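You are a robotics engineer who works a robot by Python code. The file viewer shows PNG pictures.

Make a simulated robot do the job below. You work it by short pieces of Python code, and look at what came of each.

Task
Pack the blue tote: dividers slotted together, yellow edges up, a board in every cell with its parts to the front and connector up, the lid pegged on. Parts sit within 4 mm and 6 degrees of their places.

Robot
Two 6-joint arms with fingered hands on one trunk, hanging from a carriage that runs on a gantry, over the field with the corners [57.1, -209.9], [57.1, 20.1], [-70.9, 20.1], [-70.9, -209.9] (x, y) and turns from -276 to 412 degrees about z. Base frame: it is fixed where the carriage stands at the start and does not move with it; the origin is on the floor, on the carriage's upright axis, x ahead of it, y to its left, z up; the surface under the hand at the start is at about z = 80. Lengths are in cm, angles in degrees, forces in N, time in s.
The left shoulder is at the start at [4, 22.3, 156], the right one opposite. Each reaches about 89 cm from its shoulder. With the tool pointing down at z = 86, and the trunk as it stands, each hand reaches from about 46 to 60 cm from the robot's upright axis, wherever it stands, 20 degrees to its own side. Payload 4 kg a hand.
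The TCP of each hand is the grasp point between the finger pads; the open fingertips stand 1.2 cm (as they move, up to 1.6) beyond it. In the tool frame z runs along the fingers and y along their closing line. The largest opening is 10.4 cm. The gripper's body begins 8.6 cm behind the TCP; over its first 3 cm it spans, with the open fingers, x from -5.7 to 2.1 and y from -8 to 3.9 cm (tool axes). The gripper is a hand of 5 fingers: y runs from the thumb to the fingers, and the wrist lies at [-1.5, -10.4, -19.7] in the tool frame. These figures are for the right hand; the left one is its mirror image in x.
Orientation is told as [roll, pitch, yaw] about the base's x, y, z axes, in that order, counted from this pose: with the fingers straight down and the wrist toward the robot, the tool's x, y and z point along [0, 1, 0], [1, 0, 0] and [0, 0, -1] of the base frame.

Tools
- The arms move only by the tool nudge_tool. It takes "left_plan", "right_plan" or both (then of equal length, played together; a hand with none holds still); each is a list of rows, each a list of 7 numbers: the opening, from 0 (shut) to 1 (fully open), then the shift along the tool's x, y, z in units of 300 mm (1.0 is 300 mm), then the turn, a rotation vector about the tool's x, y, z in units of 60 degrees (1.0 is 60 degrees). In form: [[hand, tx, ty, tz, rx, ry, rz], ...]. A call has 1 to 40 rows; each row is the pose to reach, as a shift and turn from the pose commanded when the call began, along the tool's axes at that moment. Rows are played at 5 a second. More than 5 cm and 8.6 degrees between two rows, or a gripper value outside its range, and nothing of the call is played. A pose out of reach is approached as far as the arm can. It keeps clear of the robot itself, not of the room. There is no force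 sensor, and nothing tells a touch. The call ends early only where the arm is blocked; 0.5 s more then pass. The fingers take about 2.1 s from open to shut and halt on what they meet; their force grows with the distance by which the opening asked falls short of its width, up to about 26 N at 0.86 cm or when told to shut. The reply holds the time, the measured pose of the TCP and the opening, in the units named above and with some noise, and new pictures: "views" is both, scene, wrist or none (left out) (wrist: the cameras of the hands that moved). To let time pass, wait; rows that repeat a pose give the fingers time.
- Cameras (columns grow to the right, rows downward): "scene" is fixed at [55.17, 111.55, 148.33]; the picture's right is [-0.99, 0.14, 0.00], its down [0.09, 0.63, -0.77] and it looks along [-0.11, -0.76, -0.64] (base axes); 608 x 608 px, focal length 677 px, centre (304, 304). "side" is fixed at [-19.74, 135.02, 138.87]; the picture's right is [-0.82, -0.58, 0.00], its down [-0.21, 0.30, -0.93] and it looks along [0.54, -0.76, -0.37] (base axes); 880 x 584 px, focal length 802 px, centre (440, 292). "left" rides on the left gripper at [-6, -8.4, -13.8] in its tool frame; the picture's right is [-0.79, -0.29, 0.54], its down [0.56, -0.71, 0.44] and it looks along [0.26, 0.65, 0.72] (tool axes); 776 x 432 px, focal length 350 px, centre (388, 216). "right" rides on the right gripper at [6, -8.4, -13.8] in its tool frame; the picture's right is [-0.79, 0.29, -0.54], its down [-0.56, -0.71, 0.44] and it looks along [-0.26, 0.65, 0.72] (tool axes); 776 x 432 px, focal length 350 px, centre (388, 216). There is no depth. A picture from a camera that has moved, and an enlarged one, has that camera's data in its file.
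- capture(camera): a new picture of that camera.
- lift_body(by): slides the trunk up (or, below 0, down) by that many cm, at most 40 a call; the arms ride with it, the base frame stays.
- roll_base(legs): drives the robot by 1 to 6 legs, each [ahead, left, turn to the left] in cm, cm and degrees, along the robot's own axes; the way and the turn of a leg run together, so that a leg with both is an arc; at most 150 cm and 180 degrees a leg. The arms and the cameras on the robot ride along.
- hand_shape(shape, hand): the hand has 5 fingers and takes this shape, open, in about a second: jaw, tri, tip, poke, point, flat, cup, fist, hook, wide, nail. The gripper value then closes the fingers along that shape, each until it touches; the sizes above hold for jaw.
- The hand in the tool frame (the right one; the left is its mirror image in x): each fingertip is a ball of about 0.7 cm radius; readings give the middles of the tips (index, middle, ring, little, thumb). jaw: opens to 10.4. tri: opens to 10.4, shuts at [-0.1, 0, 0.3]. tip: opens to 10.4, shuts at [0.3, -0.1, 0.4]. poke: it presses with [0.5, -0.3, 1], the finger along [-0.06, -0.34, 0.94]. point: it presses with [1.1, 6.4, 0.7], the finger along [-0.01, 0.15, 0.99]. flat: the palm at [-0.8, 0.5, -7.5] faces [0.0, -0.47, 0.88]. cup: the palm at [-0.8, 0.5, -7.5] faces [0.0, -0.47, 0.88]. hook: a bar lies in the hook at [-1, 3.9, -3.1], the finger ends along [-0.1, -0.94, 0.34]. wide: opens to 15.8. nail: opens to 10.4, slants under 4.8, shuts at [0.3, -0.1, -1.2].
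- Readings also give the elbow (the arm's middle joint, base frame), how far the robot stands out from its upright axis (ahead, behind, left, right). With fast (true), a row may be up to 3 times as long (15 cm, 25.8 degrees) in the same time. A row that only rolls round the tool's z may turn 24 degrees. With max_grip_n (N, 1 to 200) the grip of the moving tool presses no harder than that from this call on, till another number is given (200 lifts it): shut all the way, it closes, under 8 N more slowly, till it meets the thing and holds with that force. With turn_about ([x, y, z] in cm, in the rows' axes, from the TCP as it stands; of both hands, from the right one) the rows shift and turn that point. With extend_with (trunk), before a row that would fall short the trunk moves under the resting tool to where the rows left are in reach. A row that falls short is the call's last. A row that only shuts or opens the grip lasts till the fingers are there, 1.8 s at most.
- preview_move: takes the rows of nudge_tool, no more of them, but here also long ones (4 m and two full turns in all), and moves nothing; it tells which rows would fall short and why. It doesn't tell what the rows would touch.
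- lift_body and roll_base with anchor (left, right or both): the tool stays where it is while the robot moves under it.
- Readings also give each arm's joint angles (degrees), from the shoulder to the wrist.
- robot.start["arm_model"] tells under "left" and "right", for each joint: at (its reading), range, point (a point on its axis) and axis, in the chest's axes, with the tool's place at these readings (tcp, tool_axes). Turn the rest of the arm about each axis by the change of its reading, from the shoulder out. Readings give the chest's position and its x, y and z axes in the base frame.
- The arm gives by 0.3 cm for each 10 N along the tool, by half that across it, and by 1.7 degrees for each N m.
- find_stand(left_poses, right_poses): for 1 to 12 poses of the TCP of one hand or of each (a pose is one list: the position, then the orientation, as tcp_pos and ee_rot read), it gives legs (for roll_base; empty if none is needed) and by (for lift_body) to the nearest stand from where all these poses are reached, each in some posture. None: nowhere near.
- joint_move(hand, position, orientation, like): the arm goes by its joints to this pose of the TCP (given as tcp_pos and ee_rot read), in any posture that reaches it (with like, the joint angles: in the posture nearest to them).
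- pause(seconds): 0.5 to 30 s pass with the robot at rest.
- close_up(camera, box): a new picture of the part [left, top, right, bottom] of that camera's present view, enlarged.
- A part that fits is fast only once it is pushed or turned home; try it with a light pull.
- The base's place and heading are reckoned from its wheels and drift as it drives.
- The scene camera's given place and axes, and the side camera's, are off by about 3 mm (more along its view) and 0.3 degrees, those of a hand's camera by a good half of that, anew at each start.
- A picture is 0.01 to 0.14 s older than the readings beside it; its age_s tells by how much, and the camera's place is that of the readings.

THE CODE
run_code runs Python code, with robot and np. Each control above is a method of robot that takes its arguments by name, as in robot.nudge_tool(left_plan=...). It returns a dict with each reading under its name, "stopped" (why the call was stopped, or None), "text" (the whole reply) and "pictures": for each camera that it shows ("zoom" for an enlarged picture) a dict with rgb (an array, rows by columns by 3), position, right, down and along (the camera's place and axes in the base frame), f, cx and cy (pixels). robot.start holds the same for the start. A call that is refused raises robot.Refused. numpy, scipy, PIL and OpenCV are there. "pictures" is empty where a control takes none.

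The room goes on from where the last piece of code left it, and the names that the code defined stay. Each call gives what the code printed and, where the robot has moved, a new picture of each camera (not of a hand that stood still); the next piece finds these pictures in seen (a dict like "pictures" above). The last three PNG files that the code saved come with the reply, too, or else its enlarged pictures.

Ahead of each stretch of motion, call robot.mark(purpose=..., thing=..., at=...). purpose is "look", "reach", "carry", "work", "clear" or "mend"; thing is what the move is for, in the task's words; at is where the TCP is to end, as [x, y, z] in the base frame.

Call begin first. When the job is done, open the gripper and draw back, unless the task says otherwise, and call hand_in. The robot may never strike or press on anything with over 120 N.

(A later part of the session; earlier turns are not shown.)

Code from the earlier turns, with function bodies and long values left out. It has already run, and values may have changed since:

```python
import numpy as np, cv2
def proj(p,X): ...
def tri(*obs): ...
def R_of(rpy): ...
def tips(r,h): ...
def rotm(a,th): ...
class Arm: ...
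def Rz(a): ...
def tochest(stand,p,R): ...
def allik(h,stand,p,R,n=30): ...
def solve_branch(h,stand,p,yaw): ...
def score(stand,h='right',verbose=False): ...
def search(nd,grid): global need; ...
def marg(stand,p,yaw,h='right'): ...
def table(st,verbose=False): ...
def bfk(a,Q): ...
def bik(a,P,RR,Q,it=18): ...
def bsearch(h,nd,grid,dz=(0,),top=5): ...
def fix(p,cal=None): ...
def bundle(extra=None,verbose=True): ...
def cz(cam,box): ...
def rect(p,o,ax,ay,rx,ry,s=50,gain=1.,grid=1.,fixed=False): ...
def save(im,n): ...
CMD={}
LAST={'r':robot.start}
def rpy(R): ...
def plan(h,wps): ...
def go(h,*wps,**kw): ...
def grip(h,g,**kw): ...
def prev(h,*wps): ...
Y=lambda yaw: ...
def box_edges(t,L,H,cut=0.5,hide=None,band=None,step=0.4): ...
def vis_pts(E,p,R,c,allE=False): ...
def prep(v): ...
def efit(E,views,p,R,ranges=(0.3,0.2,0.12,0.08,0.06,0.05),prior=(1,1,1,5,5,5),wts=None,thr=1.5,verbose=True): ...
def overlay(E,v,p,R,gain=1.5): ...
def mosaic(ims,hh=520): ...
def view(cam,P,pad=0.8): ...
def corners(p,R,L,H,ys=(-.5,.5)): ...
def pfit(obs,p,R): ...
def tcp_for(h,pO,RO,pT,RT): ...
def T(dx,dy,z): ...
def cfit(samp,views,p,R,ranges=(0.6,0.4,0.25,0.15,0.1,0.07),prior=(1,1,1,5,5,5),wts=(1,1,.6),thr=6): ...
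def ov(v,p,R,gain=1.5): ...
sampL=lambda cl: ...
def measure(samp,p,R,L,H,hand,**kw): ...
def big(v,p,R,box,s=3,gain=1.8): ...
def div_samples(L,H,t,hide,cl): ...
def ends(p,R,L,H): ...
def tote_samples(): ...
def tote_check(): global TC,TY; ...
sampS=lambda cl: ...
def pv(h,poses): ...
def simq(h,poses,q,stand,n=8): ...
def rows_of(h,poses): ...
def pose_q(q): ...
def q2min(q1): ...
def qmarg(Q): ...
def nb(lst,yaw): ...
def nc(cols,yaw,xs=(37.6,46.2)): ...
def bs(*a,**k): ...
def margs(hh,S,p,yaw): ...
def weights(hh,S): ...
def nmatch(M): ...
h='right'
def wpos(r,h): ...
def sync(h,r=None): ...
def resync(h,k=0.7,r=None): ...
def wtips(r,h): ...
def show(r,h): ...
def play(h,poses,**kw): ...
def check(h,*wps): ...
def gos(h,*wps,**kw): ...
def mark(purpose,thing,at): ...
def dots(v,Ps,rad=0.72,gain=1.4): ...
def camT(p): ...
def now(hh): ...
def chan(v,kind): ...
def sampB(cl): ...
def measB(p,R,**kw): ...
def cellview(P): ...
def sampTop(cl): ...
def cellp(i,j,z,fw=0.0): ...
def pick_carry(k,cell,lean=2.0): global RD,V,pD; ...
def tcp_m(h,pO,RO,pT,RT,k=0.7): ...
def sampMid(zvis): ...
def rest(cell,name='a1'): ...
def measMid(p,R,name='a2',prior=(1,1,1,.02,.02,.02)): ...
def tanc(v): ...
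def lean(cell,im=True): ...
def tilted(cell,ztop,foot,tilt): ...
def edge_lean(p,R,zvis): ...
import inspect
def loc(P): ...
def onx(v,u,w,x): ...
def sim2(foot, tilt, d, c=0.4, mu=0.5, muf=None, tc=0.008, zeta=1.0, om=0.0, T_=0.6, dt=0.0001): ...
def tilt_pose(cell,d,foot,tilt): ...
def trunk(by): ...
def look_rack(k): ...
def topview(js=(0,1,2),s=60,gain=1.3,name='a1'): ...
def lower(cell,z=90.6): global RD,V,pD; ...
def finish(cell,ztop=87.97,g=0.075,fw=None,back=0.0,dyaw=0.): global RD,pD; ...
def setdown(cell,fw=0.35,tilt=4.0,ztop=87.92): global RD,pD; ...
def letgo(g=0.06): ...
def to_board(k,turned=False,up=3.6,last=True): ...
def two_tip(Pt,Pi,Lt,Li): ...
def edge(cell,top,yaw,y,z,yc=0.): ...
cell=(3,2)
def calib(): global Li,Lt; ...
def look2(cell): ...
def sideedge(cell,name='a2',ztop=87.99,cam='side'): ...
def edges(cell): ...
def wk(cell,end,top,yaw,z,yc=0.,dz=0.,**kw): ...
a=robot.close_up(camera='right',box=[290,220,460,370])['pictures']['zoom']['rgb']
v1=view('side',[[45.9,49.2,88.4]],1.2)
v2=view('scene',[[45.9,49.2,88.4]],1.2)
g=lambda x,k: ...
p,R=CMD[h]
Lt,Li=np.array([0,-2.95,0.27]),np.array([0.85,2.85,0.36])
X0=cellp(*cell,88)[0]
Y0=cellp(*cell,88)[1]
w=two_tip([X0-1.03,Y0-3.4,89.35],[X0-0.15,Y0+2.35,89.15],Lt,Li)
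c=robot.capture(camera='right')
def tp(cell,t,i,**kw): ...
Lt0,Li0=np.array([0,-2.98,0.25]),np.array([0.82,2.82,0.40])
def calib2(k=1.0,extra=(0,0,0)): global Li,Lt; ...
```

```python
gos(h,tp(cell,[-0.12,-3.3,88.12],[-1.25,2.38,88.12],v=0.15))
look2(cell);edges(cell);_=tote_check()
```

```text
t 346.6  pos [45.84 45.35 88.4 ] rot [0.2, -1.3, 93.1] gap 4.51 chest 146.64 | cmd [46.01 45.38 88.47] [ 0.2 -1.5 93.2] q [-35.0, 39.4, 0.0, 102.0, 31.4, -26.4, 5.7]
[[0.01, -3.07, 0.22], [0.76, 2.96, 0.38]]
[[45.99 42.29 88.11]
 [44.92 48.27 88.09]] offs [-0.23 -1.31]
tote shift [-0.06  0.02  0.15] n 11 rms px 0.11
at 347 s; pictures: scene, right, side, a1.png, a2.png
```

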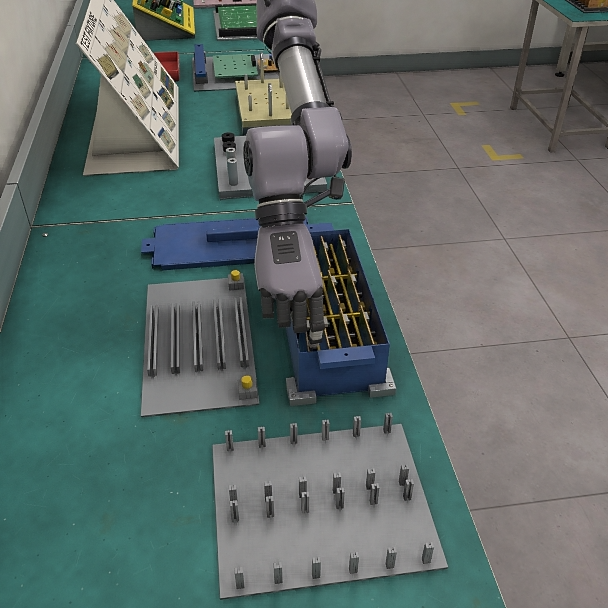

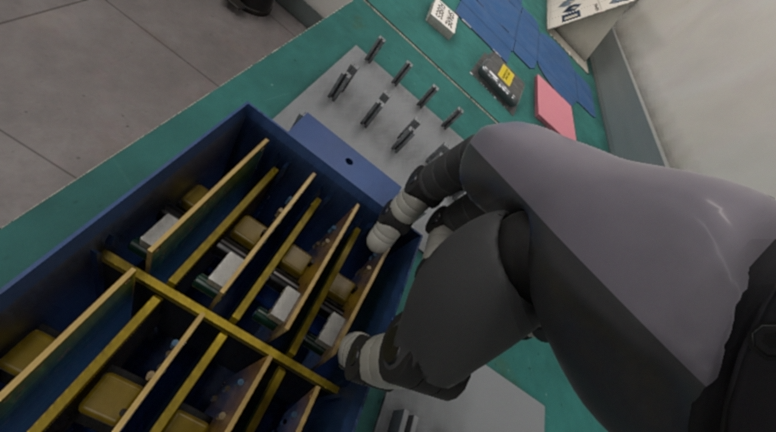

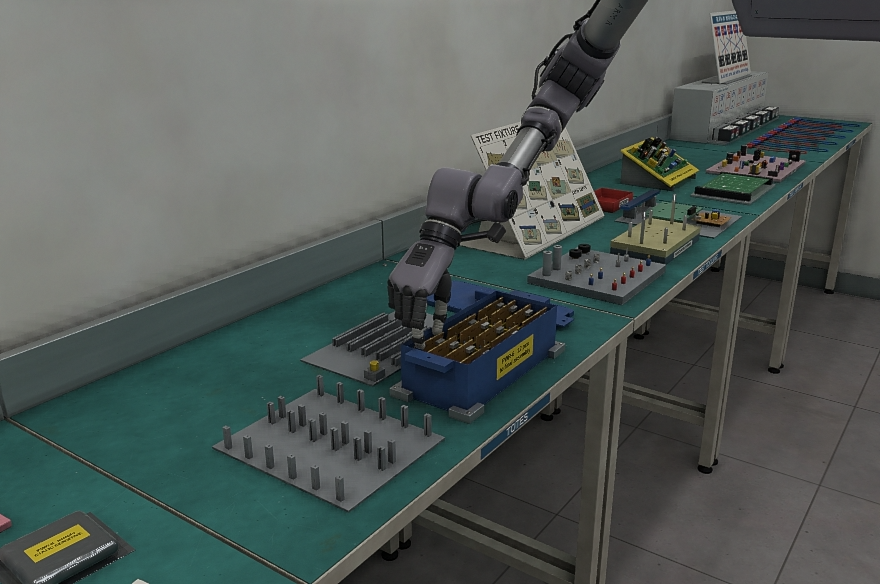

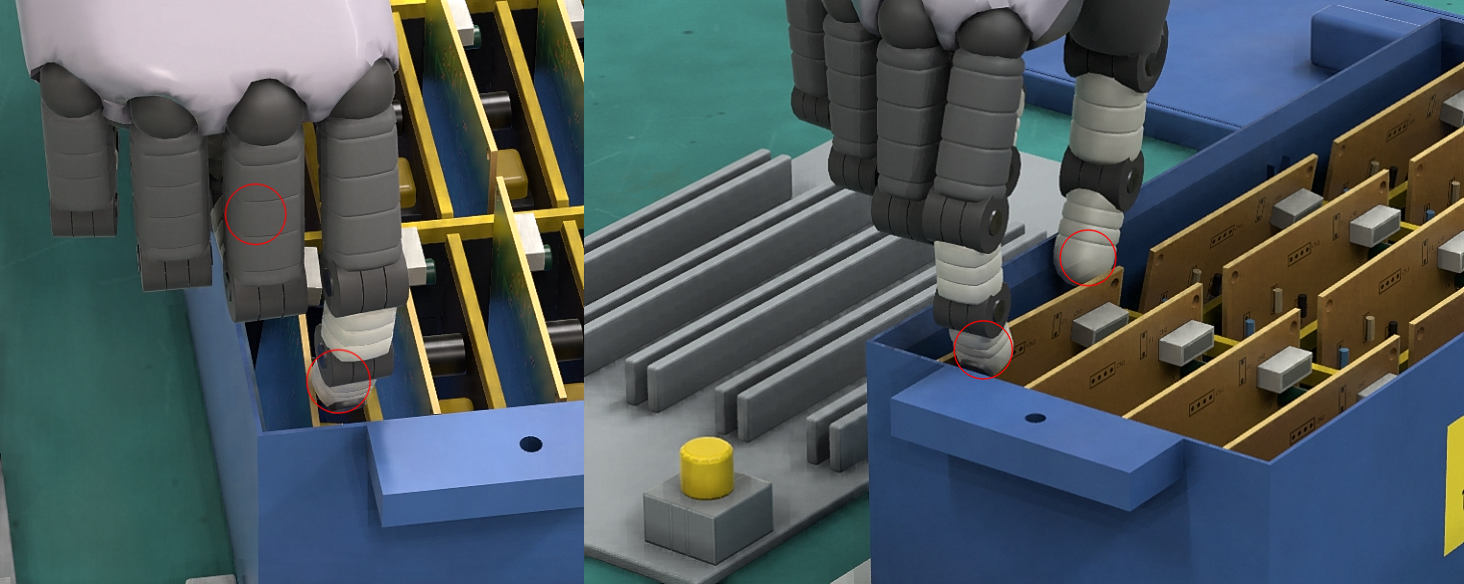

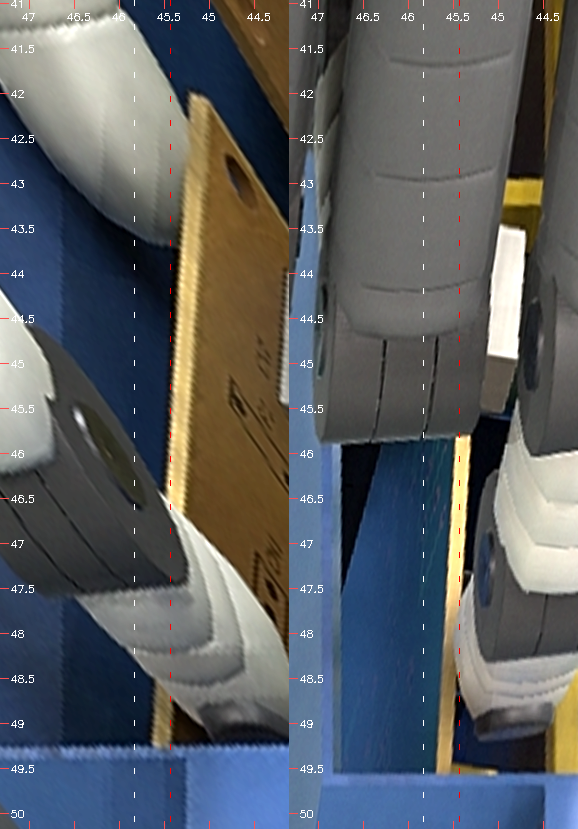

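```python
mark('mend','board',tp(cell,[-0.5,-3.35,88.37],[-0.05,2.4,88.27])['p'])
gos(h,tp(cell,[-0.15,-3.3,88.7],[-1.42,2.36,88.7],v=0.3,r=0.05),tp(cell,[-0.2,-3.3,89.15],[-1.35,2.36,89.15],v=0.5,r=0.1),tp(cell,[-0.98,-3.35,89.15],[0.0,2.37,89.1],v=0.6,r=0.1),tp(cell,[-0.98,-3.35,88.95],[0.0,2.37,88.85],v=0.3))
look2(cell);edges(cell)
```

```text
t 348.5  pos [46.18 45.04 89.09] rot [0.2, -0.4, 72.1] gap 4.51 chest 146.64 | cmd [46.27 45.17 89.25] [ 0.1 -0.5 72.2] q [-35.1, 33.3, 0.0, 103.0, 4.0, -33.4, 40.5]
[[0.01, -3.07, 0.22], [0.76, 2.96, 0.38]]
[[45.23 42.12 88.85]
 [46.37 48.09 88.73]] offs [-1.    0.14]
at 348 s; pictures: scene, right, side, a1.png, a2.png
```

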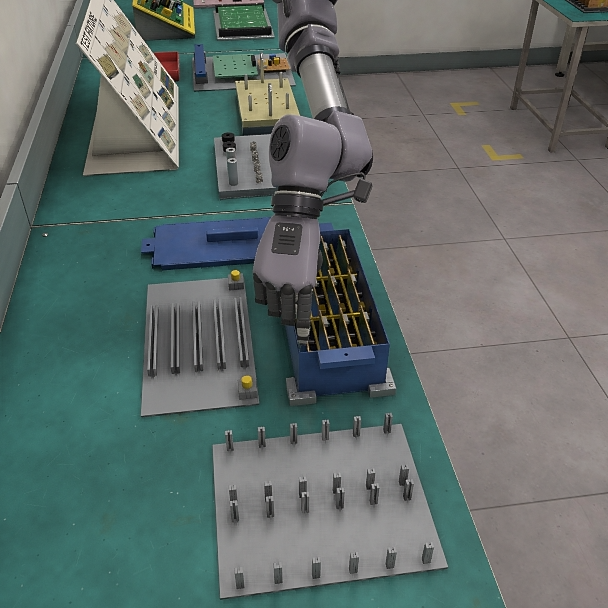

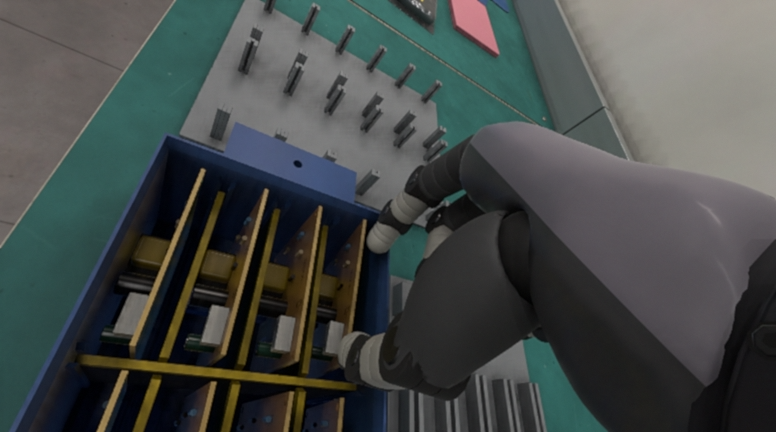

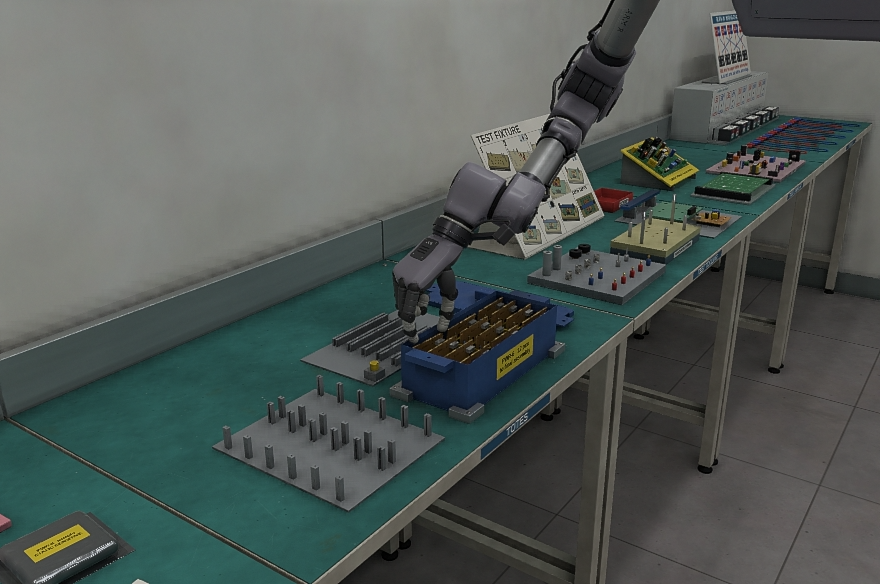

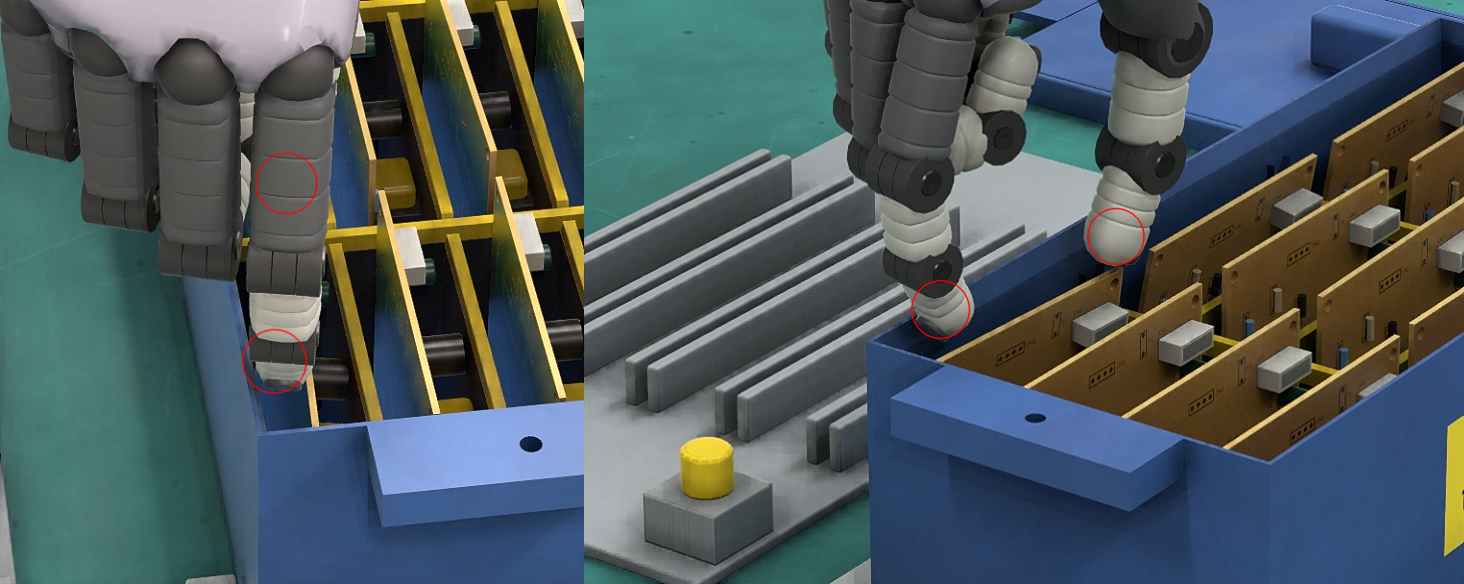

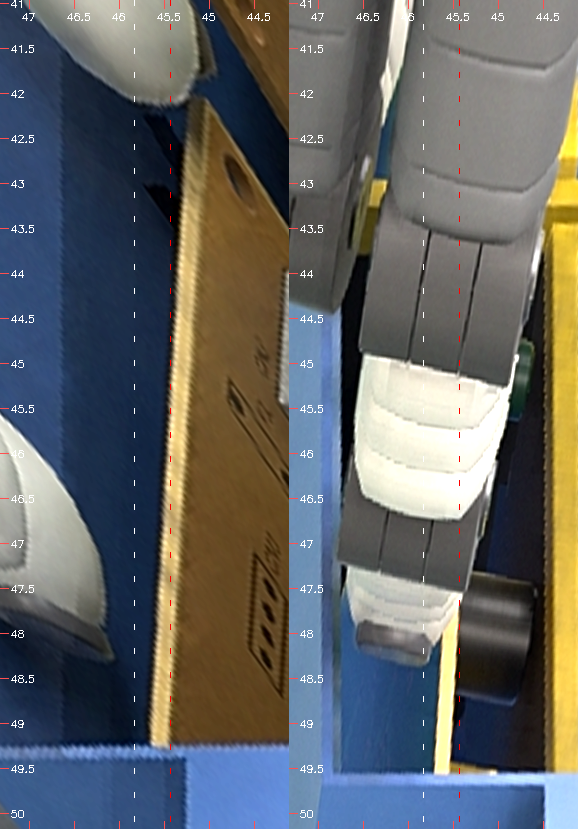

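```python
gos(h,tp(cell,[-1.0,-3.05,88.8],[-0.08,2.68,88.72],v=0.25,r=0.03),tp(cell,[-1.0,-3.05,88.42],[-0.10,2.68,88.34],v=0.2,r=0.02),tp(cell,[-0.48,-3.05,88.46],[-0.10,2.74,88.36],v=0.12))
look2(cell);edges(cell);_=tote_check()
```

```text
t 350.3  pos [46.33 45.6  89.1 ] rot [-0.2, -0.2, 78.2] gap 4.5 chest 146.64 | cmd [46.46 45.56 88.76] [ 0.1 -0.5 78.2] q [-34.3, 35.1, 0.0, 102.6, 11.1, -31.8, 31.2]
[[0.02, -3.15, 0.33], [0.76, 2.96, 0.38]]
[[45.67 42.52 88.76]
 [46.19 48.65 88.73]] offs [-0.56 -0.03]
tote shift [-0.05  0.03  0.14] n 10 rms px 0.15
at 350 s; pictures: scene, right, side, a1.png, a2.png
```

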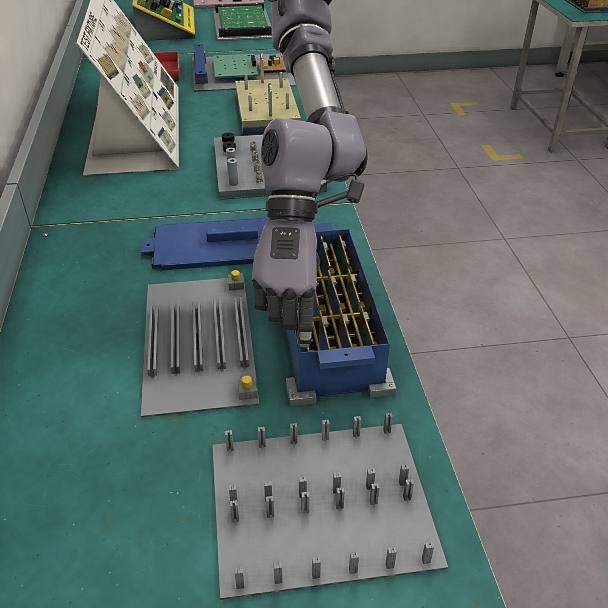

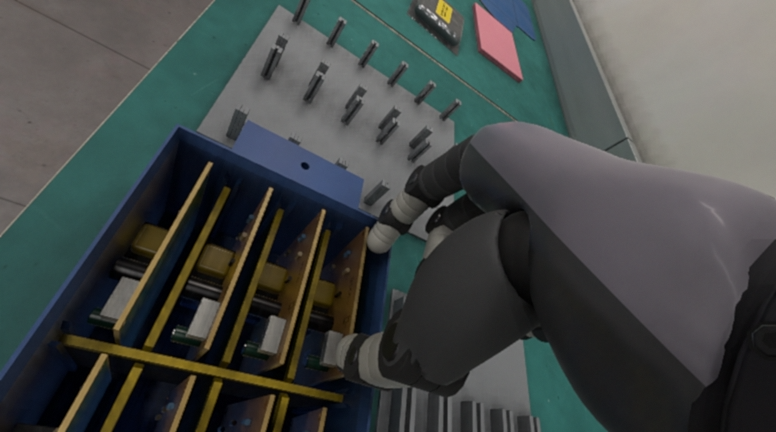

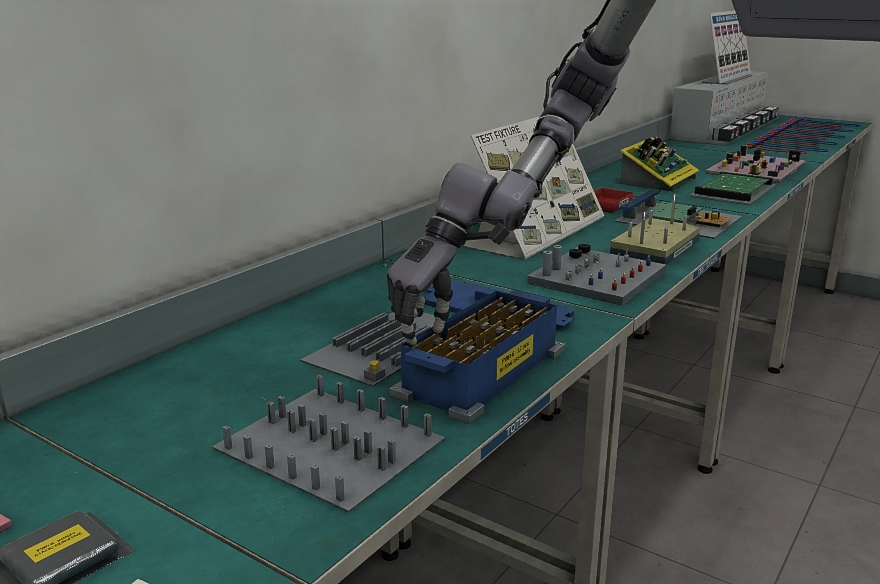

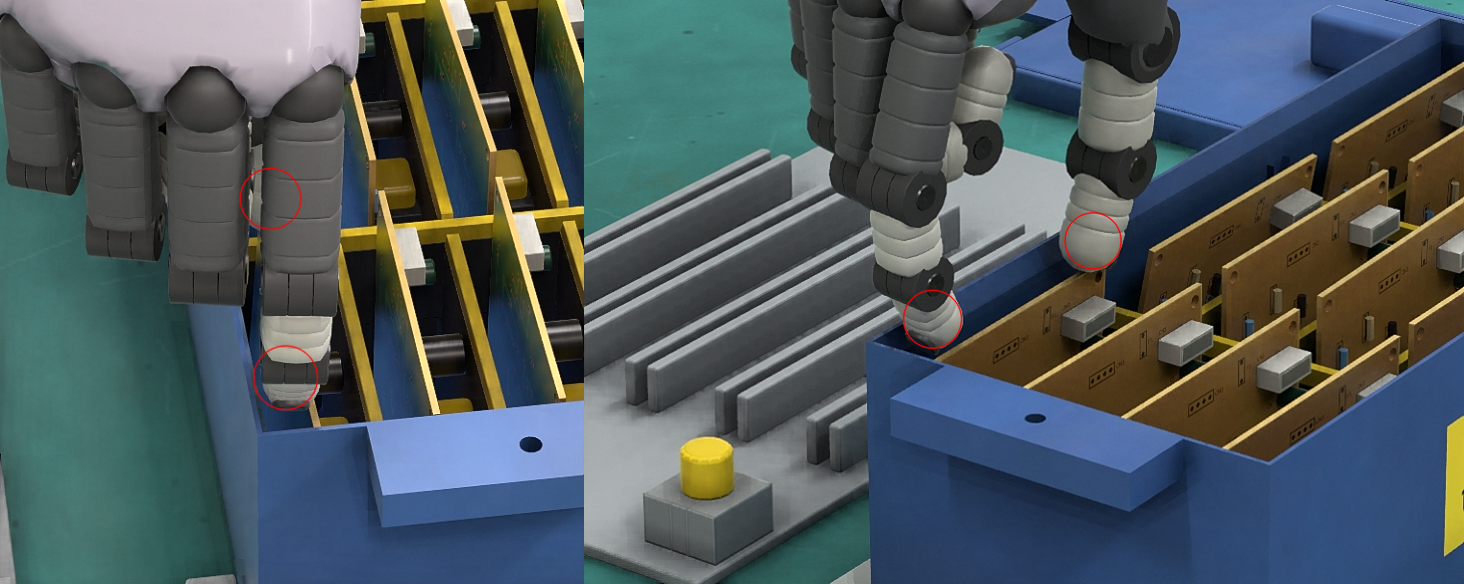

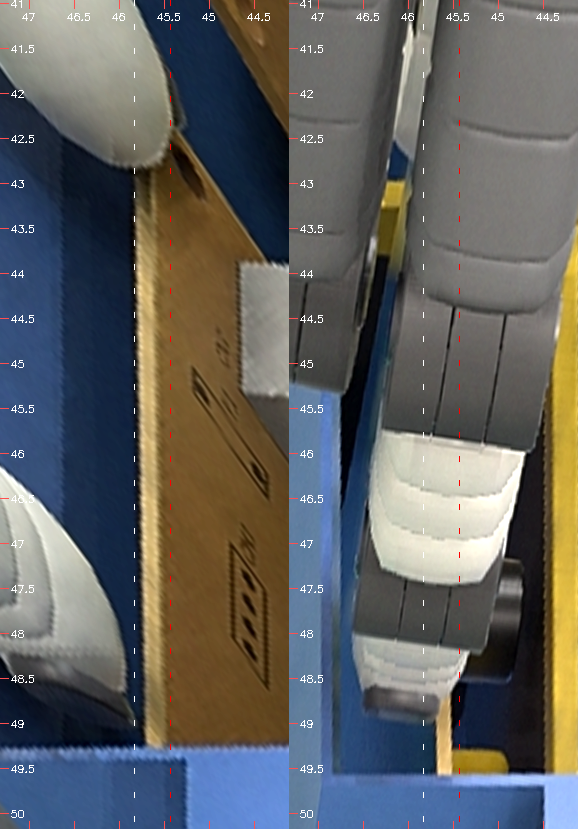

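```python
p,R=CMD[h];mark('clear','board',p+[0,0,2])
gos(h,dict(p=p+[-0.05,0,0.6],v=0.2,r=0.05),dict(p=p+[-0.3,-1.0,3.0],v=1.0))
edges(cell);lean(cell);_=tote_check()
V=[view(c,[cellp(*cell,88.0,0.6)],4.2) for c in('scene','side')];save(mosaic([np.clip(v['rgb']*1.4,0,255).astype(np.uint8) for v in V],584),'a1')
```

```text
t 352.2  pos [45.86 44.38 91.66] rot [-0.2, -0.6, 78.2] gap 4.55 chest 146.64 | cmd [46.16 44.56 91.76] [ 0.1 -0.5 78.2] q [-40.1, 39.9, 0.0, 108.1, 6.8, -31.8, 40.5]
(3, 2) {'top': -0.68, 'y': 0.12, 'yaw': 1.03, 'lean_edge': 10.67, 'lean_corner': 12.69, 'lean_from_top': 4.35}
tote shift [-0.05  0.03  0.15] n 10 rms px 0.1
at 352 s; pictures: scene, right, side, a2.png, a1.png
```

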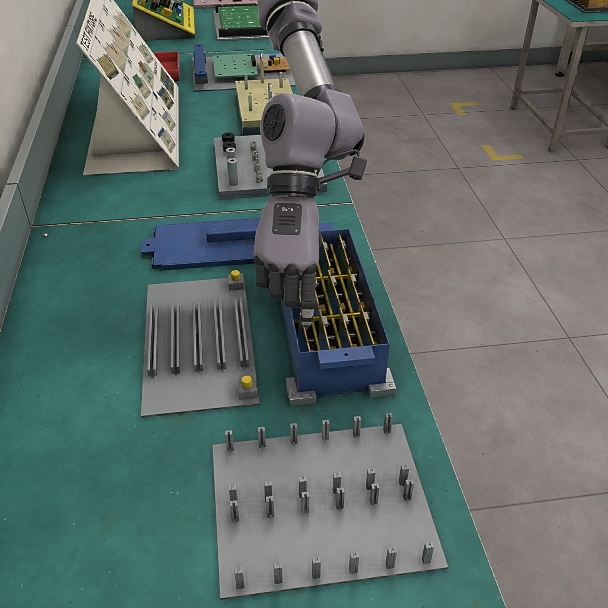

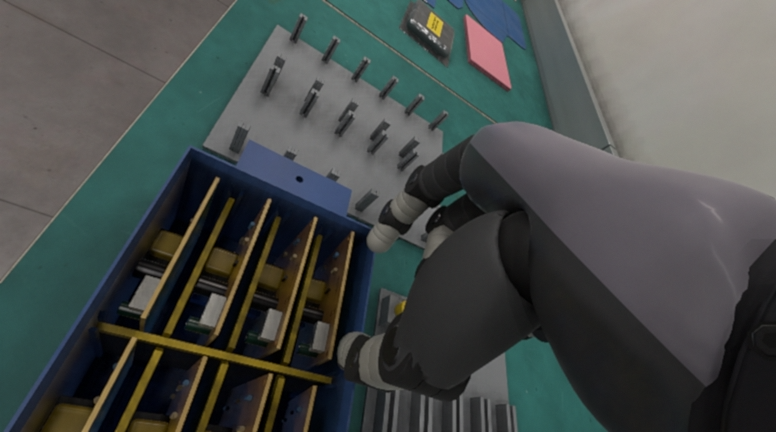

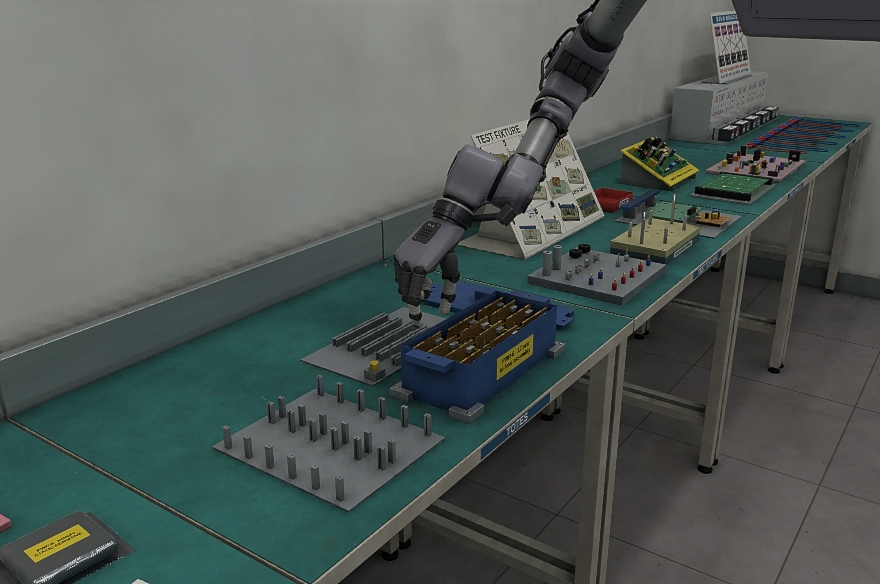

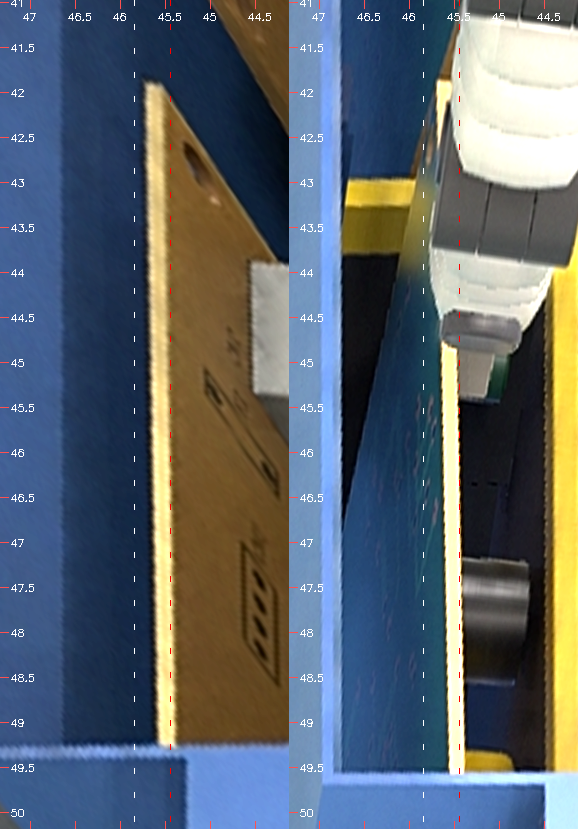

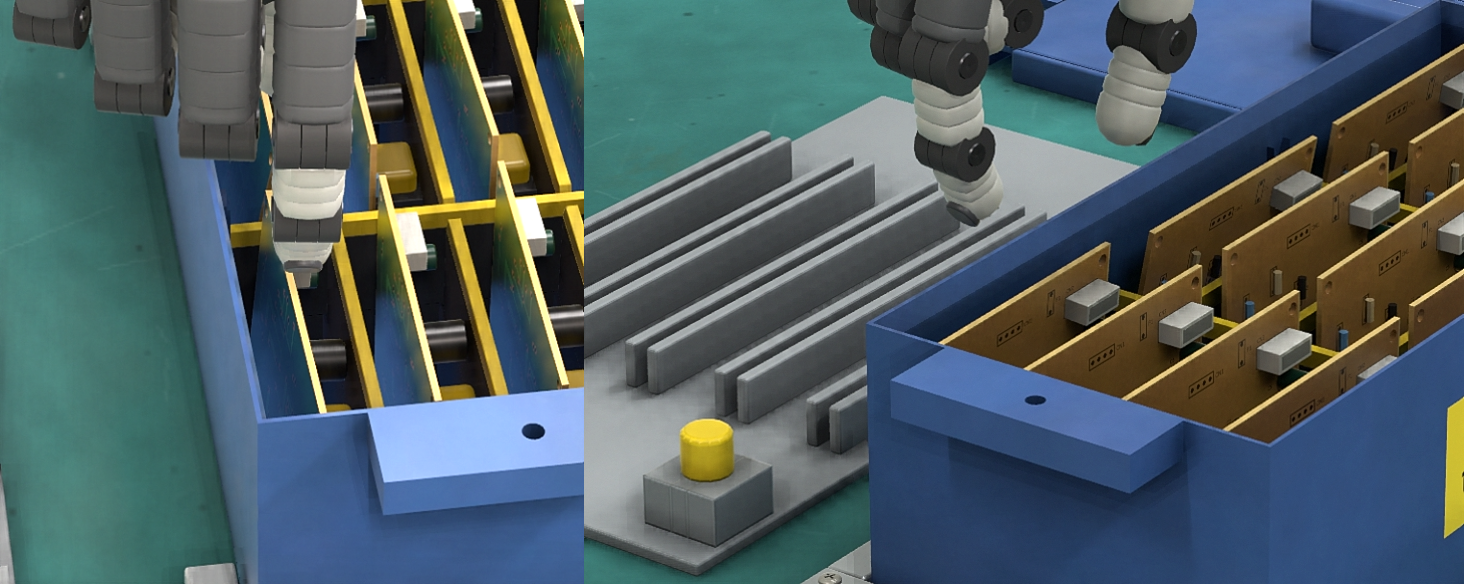

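```python
def faredge(cell,n=3,zs=(0.5,3.4),show=True,top=None):
    P=cellp(*cell,88.0,0.5);Q0=P+[0,-3.9,0]
    vs=[view('scene',[Q0+[0.3,0,-1.5]],1.8) for _ in range(n)];v=dict(vs[0]);v['rgb']=np.mean([x['rgb'].astype(np.float32) for x in vs],0)
    I=rect(v,[0,Q0[1],0],[1,0,0],[0,0,1],(P[0]+1.3,P[0]-0.9),(88.5,83.6),s=140,gain=3.0,grid=0.5)
    cv2.putText(I,str(cell),(5,45),0,0.6,(255,255,255),1);return I,v
Is=[];FV={}
for c in[(3,2),(2,2),(1,2),(0,2)]:
    I,v=faredge(c);Is.append(I);FV[c]=v
save(np.hstack(Is),'a1')
```

```text
at 352 s; pictures: a1.png
```

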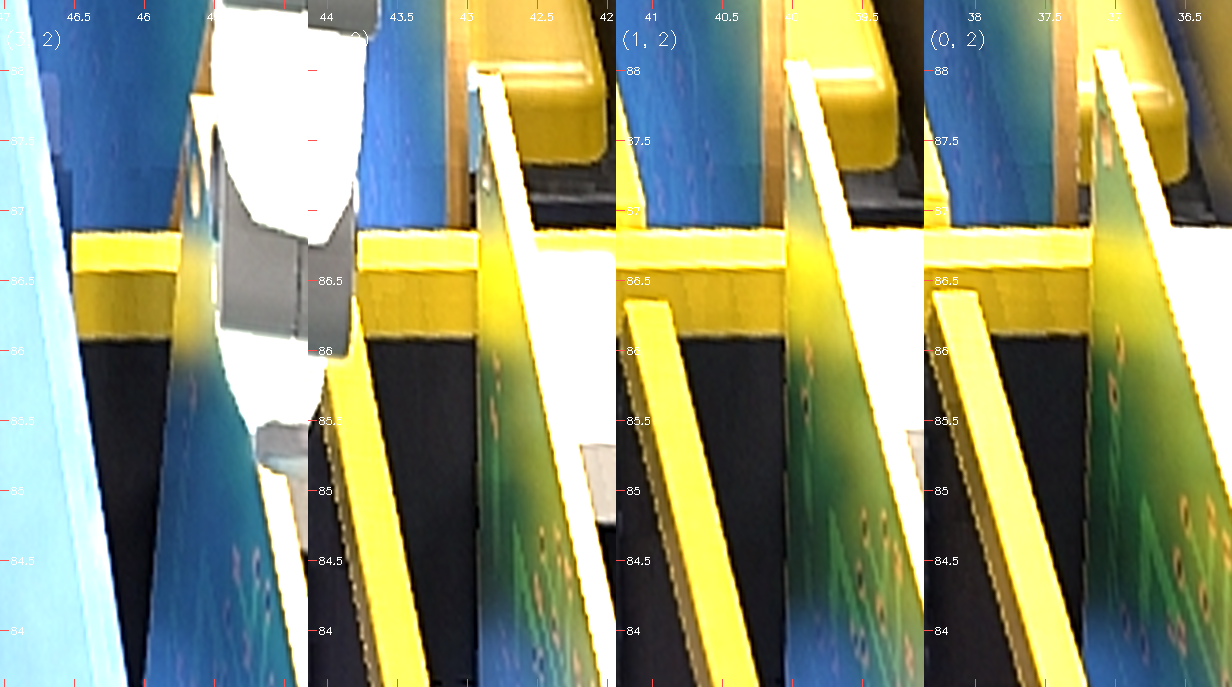

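```python
import itertools
Sg=np.array(list(itertools.product(np.arange(-20,16,2.),np.arange(-12,26,2.),np.arange(30,101,5.))),float)
def best_over_z(need,zs):
    out=[]
    for z in zs:
        S=np.c_[Sg,np.full(len(Sg),z)];m=np.full(len(Sg),99.)
        for p,yw in need: m=np.minimum(m,margs('right',S,np.array(p,float),yw))
        out.append(m)
    return np.array(out)
zs=np.arange(136,156,2.)
A=best_over_z([((45.8,y,z),yw) for y in(27.9,36.7) for z in(88.4,) for yw in(72,86,101)],zs)
B0=best_over_z([((53.5,12.6,82),93),((53.5,12.6,92),93),((47,24,93),48),((41.1,36.7,93),3),((41.1,36.7,89.5),3)],zs)
B1=best_over_z([((53.5,12.6,82),93),((53.5,12.6,92),93),((47,24,93),138),((41.1,36.7,93),183),((41.1,36.7,89.5),183)],zs)
def pegm(a,b):
    return np.max([best_over_z([(a,yw),((a[0],a[1],92),yw),((b[0],b[1],93),yw),(b,yw)],zs) for yw in range(0,181,15)],0)
D=np.minimum(pegm((53.72,24.88,82.6),(41.1,22.14,89.5)),pegm((53.79,48.49,82.6),(41.1,51.3,89.5)))
for nm,B in(('place yaw 0',B0),('place yaw 180',B1)):
    tot=np.minimum(np.minimum(A,B),D);i=np.dstack(np.unravel_index(np.argsort(-tot.ravel())[:6],tot.shape))[0]
    print(nm,[(float(tot[a,b].round(1)),Sg[b].tolist(),float(zs[a])) for a,b in i])
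    t2=np.minimum(np.minimum(A.max(0),B.max(0)),D.max(0));o=np.argsort(-t2)[:6]
    print('  free trunk',[(float(t2[b].round(1)),Sg[b].tolist(),float(zs[A[:,b].argmax()]),float(zs[B[:,b].argmax()]),float(zs[D[:,b].argmax()])) for b in o])
print(LAST['r']['text'][-600:])
```

```text
place yaw 0 [(15.9, [-18.0, 14.0, 60.0], 136.0), (14.8, [-14.0, 18.0, 60.0], 142.0), (14.7, [-16.0, 16.0, 60.0], 140.0), (14.1, [-16.0, 14.0, 60.0], 138.0), (14.0, [-16.0, 20.0, 55.0], 138.0), (13.9, [-16.0, 20.0, 55.0], 140.0)]
  free trunk [(18.3, [-18.0, 16.0, 60.0], 142.0, 138.0, 136.0), (18.0, [-16.0, 12.0, 65.0], 142.0, 142.0, 136.0), (16.8, [-18.0, 14.0, 60.0], 138.0, 138.0, 136.0), (16.6, [-16.0, 10.0, 65.0], 138.0, 140.0, 136.0), (16.6, [-14.0, 6.0, 70.0], 140.0, 144.0, 136.0), (15.9, [-16.0, 16.0, 60.0], 142.0, 140.0, 136.0)]
place yaw 180 [(9.0, [14.0, -8.0, 85.0], 144.0), (8.8, [14.0, -10.0, 85.0], 144.0), (8.7, [14.0, -8.0, 85.0], 146.0), (8.5, [14.0, -12.0, 85.0], 142.0), (8.4, [14.0, -12.0, 90.0], 144.0), (8.3, [2.0, 22.0, 65.0], 154.0)]
  free trunk [(11.8, [-4.0, 14.0, 70.0], 146.0, 154.0, 144.0), (11.7, [10.0, -12.0, 85.0], 136.0, 146.0, 136.0), (11.7, [12.0, -12.0, 85.0], 136.0, 146.0, 136.0), (11.6, [-2.0, 12.0, 70.0], 144.0, 154.0, 142.0), (11.3, [-2.0, 14.0, 70.0], 146.0, 154.0, 144.0), (11.2, [8.0, -8.0, 80.0], 136.0, 146.0, 136.0)]
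ht_ee_rot: [-0.2, -0.6, 78.2]
right_finger_gap: 4.55
right_shape: tip
right_fingertips: [[0.76, 2.96, 0.38], [-0.95, -0.39, -4.68], [-2.62, -0.68, -5.49], [-4.18, -1.02, -6.21], [-0.01, -3.03, 0.27]]
right_joint angles: [-40.1, 39.9, 0.0, 108.1, 6.8, -31.8, 40.5]
right_elbow: [43.18, 5.12, 124.5]
right joints allow a turn about the tool's z of: [130.0, -150.0]
trunk travel left (down, up): [-63.9, 16.1]
robot x, y, heading: [-0.64, 17.58, 87.1]
stands out: [46.3, 18.1, 49.4, 52.1]
chest position: [-0.98, 17.7, 146.64]
chest axes: [[0.0421, 0.9991, 0.0], [-0.9991, 0.0421, 0.0], [0.0, 0.0, 1.0]]
at 352 s; pictures: none, as the robot has not moved
```

```python
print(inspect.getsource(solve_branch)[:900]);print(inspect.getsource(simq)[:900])
tot=np.minimum(np.minimum(A,B0),D)
for iz in(3,4,5):
    o=np.argsort(-tot[iz])[:4];print(zs[iz],[(float(tot[iz,b].round(1)),Sg[b].tolist(),A[iz,b].round(0),B0[iz,b].round(0),D[iz,b].round(0)) for b in o])
for tgt in([-14,18,60,146.6],[-10,18,62,146.6]):
    S=np.linspace([-1.04,17.59,87.6,146.6],tgt,6);print(margs('right',S,np.array([45.9,44.4,91.7]),78).round(0),margs('right',S,np.array([45.9,40,91.7]),78).round(0))
```

```text
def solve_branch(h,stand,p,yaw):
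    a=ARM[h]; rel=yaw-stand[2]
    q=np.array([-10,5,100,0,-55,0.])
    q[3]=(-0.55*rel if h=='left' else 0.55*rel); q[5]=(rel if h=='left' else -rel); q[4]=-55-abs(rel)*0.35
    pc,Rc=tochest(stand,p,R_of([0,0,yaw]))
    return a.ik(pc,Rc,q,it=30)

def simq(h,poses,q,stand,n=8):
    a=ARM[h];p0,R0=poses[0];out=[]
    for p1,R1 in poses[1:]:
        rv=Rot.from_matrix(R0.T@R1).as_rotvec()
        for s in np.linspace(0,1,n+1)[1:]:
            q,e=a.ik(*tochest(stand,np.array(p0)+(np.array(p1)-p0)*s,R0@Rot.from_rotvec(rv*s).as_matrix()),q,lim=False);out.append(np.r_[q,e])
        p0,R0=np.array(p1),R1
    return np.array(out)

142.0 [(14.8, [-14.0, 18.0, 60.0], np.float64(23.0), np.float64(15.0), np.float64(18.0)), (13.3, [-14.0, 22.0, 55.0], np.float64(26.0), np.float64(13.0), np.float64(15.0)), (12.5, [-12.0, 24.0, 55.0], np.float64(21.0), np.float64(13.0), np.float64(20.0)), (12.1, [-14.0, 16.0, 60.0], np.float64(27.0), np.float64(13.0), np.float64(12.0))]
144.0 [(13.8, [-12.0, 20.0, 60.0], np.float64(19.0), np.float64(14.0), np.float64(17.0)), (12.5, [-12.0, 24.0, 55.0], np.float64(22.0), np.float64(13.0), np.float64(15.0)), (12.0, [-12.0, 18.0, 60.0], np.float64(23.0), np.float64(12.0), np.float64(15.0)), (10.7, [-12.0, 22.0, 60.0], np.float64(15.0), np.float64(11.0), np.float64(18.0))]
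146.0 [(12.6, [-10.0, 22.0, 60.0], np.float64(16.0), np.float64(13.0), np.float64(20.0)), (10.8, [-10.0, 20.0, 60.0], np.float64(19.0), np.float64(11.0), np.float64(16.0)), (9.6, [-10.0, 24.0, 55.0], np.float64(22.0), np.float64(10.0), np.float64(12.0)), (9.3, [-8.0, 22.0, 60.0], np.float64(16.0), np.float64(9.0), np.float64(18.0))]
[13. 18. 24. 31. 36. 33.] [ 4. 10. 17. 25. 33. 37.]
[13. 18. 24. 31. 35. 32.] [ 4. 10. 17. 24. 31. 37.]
at 352 s; pictures: none, as the robot has not moved
```

```python
mark('mend','board',[45.4,36.7,89])
r=robot.roll_base(legs=[[-0.6,9.9,-27]],anchor='right');show(r,h)
print(r['robot x, y, heading'],r['chest position'],r['chest axes'],r['left_tcp_pos']);print(r['text'][:300])
sync(h,r)
W=wtips(r,h)[[4,0]];V=[view(c,W,2.2) for c in('scene','side')];save(mosaic([dots(v,W) for v in V],584),'a1');print(W)
```

```text
t 356.5  pos [45.86 44.63 91.74] rot [0.1, -0.5, 78.1] gap 4.55 chest 146.54 | cmd [46.16 44.56 91.76] [ 0.1 -0.5 78.2] q [3.0, 20.2, 0.0, 88.9, 33.1, -56.6, -21.4]
[-10.39, 19.91, 60.7] [-10.64, 19.72, 146.54] [[0.488, 0.8728, -0.0001], [-0.8728, 0.488, 0.0003], [0.0003, -0.0001, 1.0]] [-18.97, 71.13, 93.09]
time: 356.5
left_tcp_pos: [-18.97, 71.13, 93.09]
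left_ee_rot: [3.2, -5.1, -35.1]
left_finger_gap: 0.88
left_shape: tri
left_fingertips: [[-0.59, 1.02, 0.41], [1.04, 1.14, 0.43], [2.62, -0.74, -5.64], [4.2, -1.01, -6.27], [-0.01, -1.17, 0.26]]
left_joint angles: [8.0, 26.2, 0.0, 85.8, 68.3, -95.8, -9
[[45.25 41.67 91.44]
 [45.73 47.69 91.39]]
at 357 s; pictures: scene, left, side, a1.png
```

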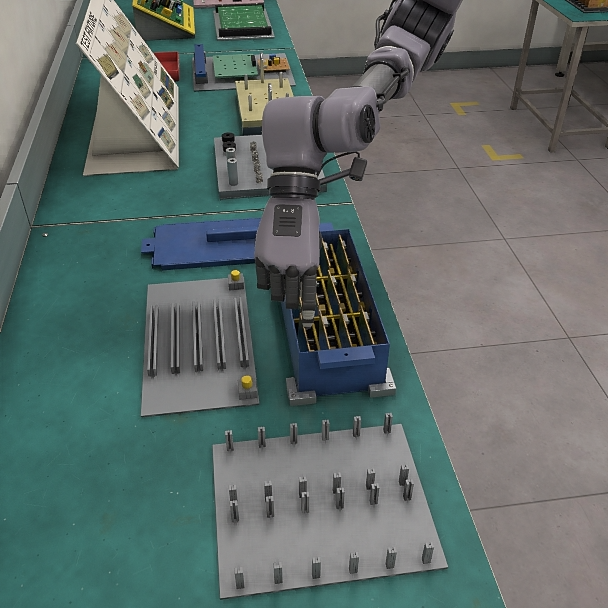

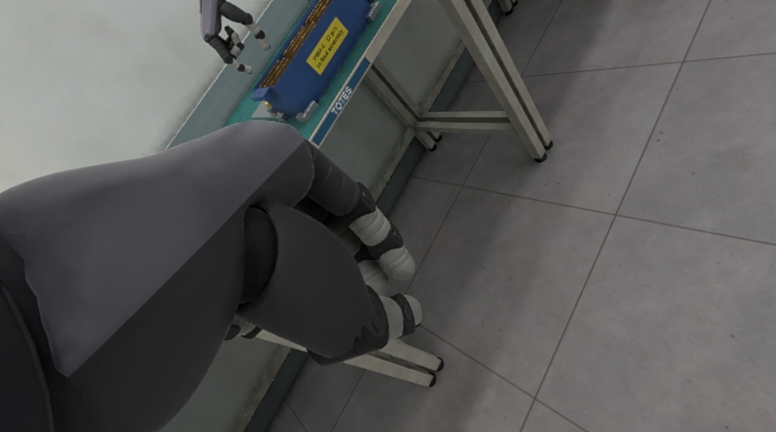

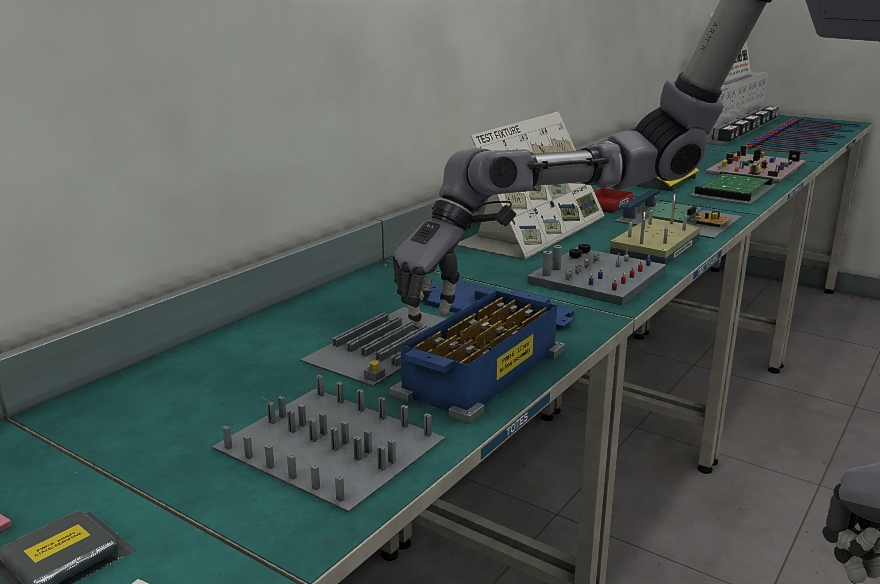

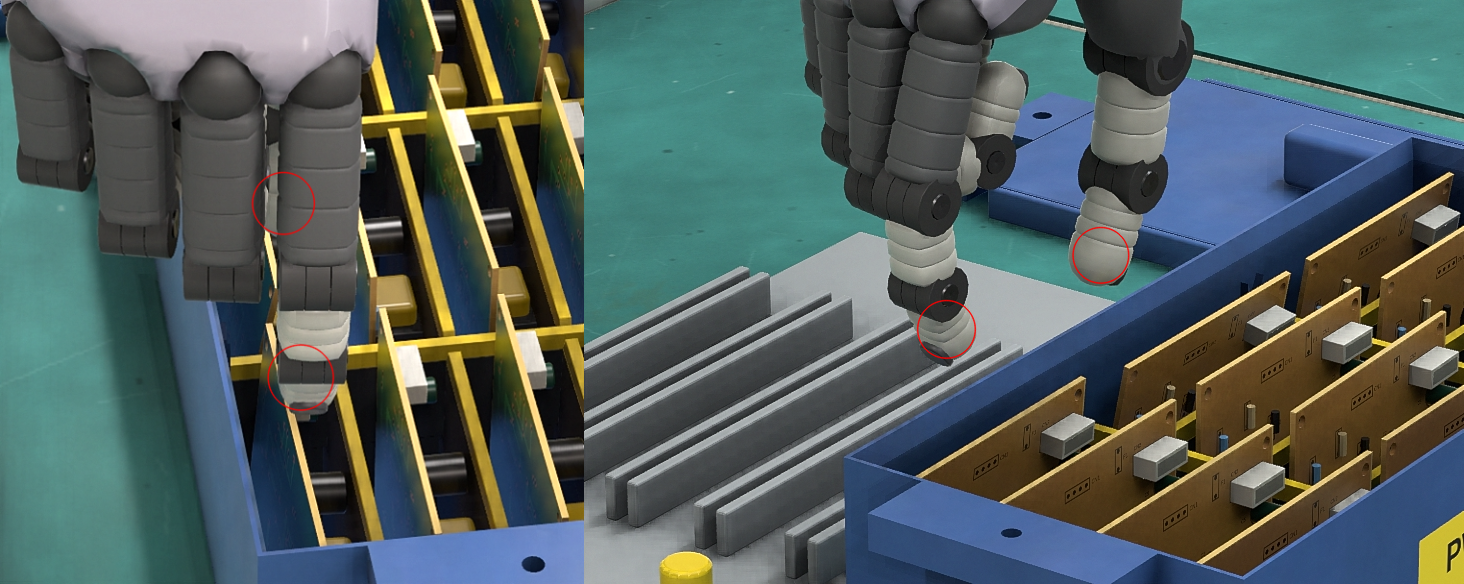

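```python
cell=(3,1)
Lt0,Li0=np.array([0,-3.04,0.25]),np.array([0.77,2.93,0.39])
calib2(0.0,(-0.05,0,-0.03))
gos(h,tp(cell,[-0.15,-3.4,90.2],[-2.0,2.25,90.2],v=2.5,r=0.5),tp(cell,[-0.15,-3.4,89.1],[-2.0,2.25,89.1],v=0.7))
look2(cell);edges(cell)
```

```text
t 358.2  pos [45.66 36.32 89.31] rot [0.3, -1.5, 100.9] gap 4.55 chest 146.54 | cmd [45.58 36.32 89.45] [  0.2  -1.3 100.8] q [-4.6, 33.6, 0.0, 88.0, 63.2, -56.9, -51.7]
[[-0.01, -3.03, 0.27], [0.76, 2.96, 0.38]]
[[46.24 33.35 88.96]
 [44.35 39.09 89.01]] offs [-0.   -1.89]
at 358 s; pictures: scene, right, side, a1.png, a2.png
```

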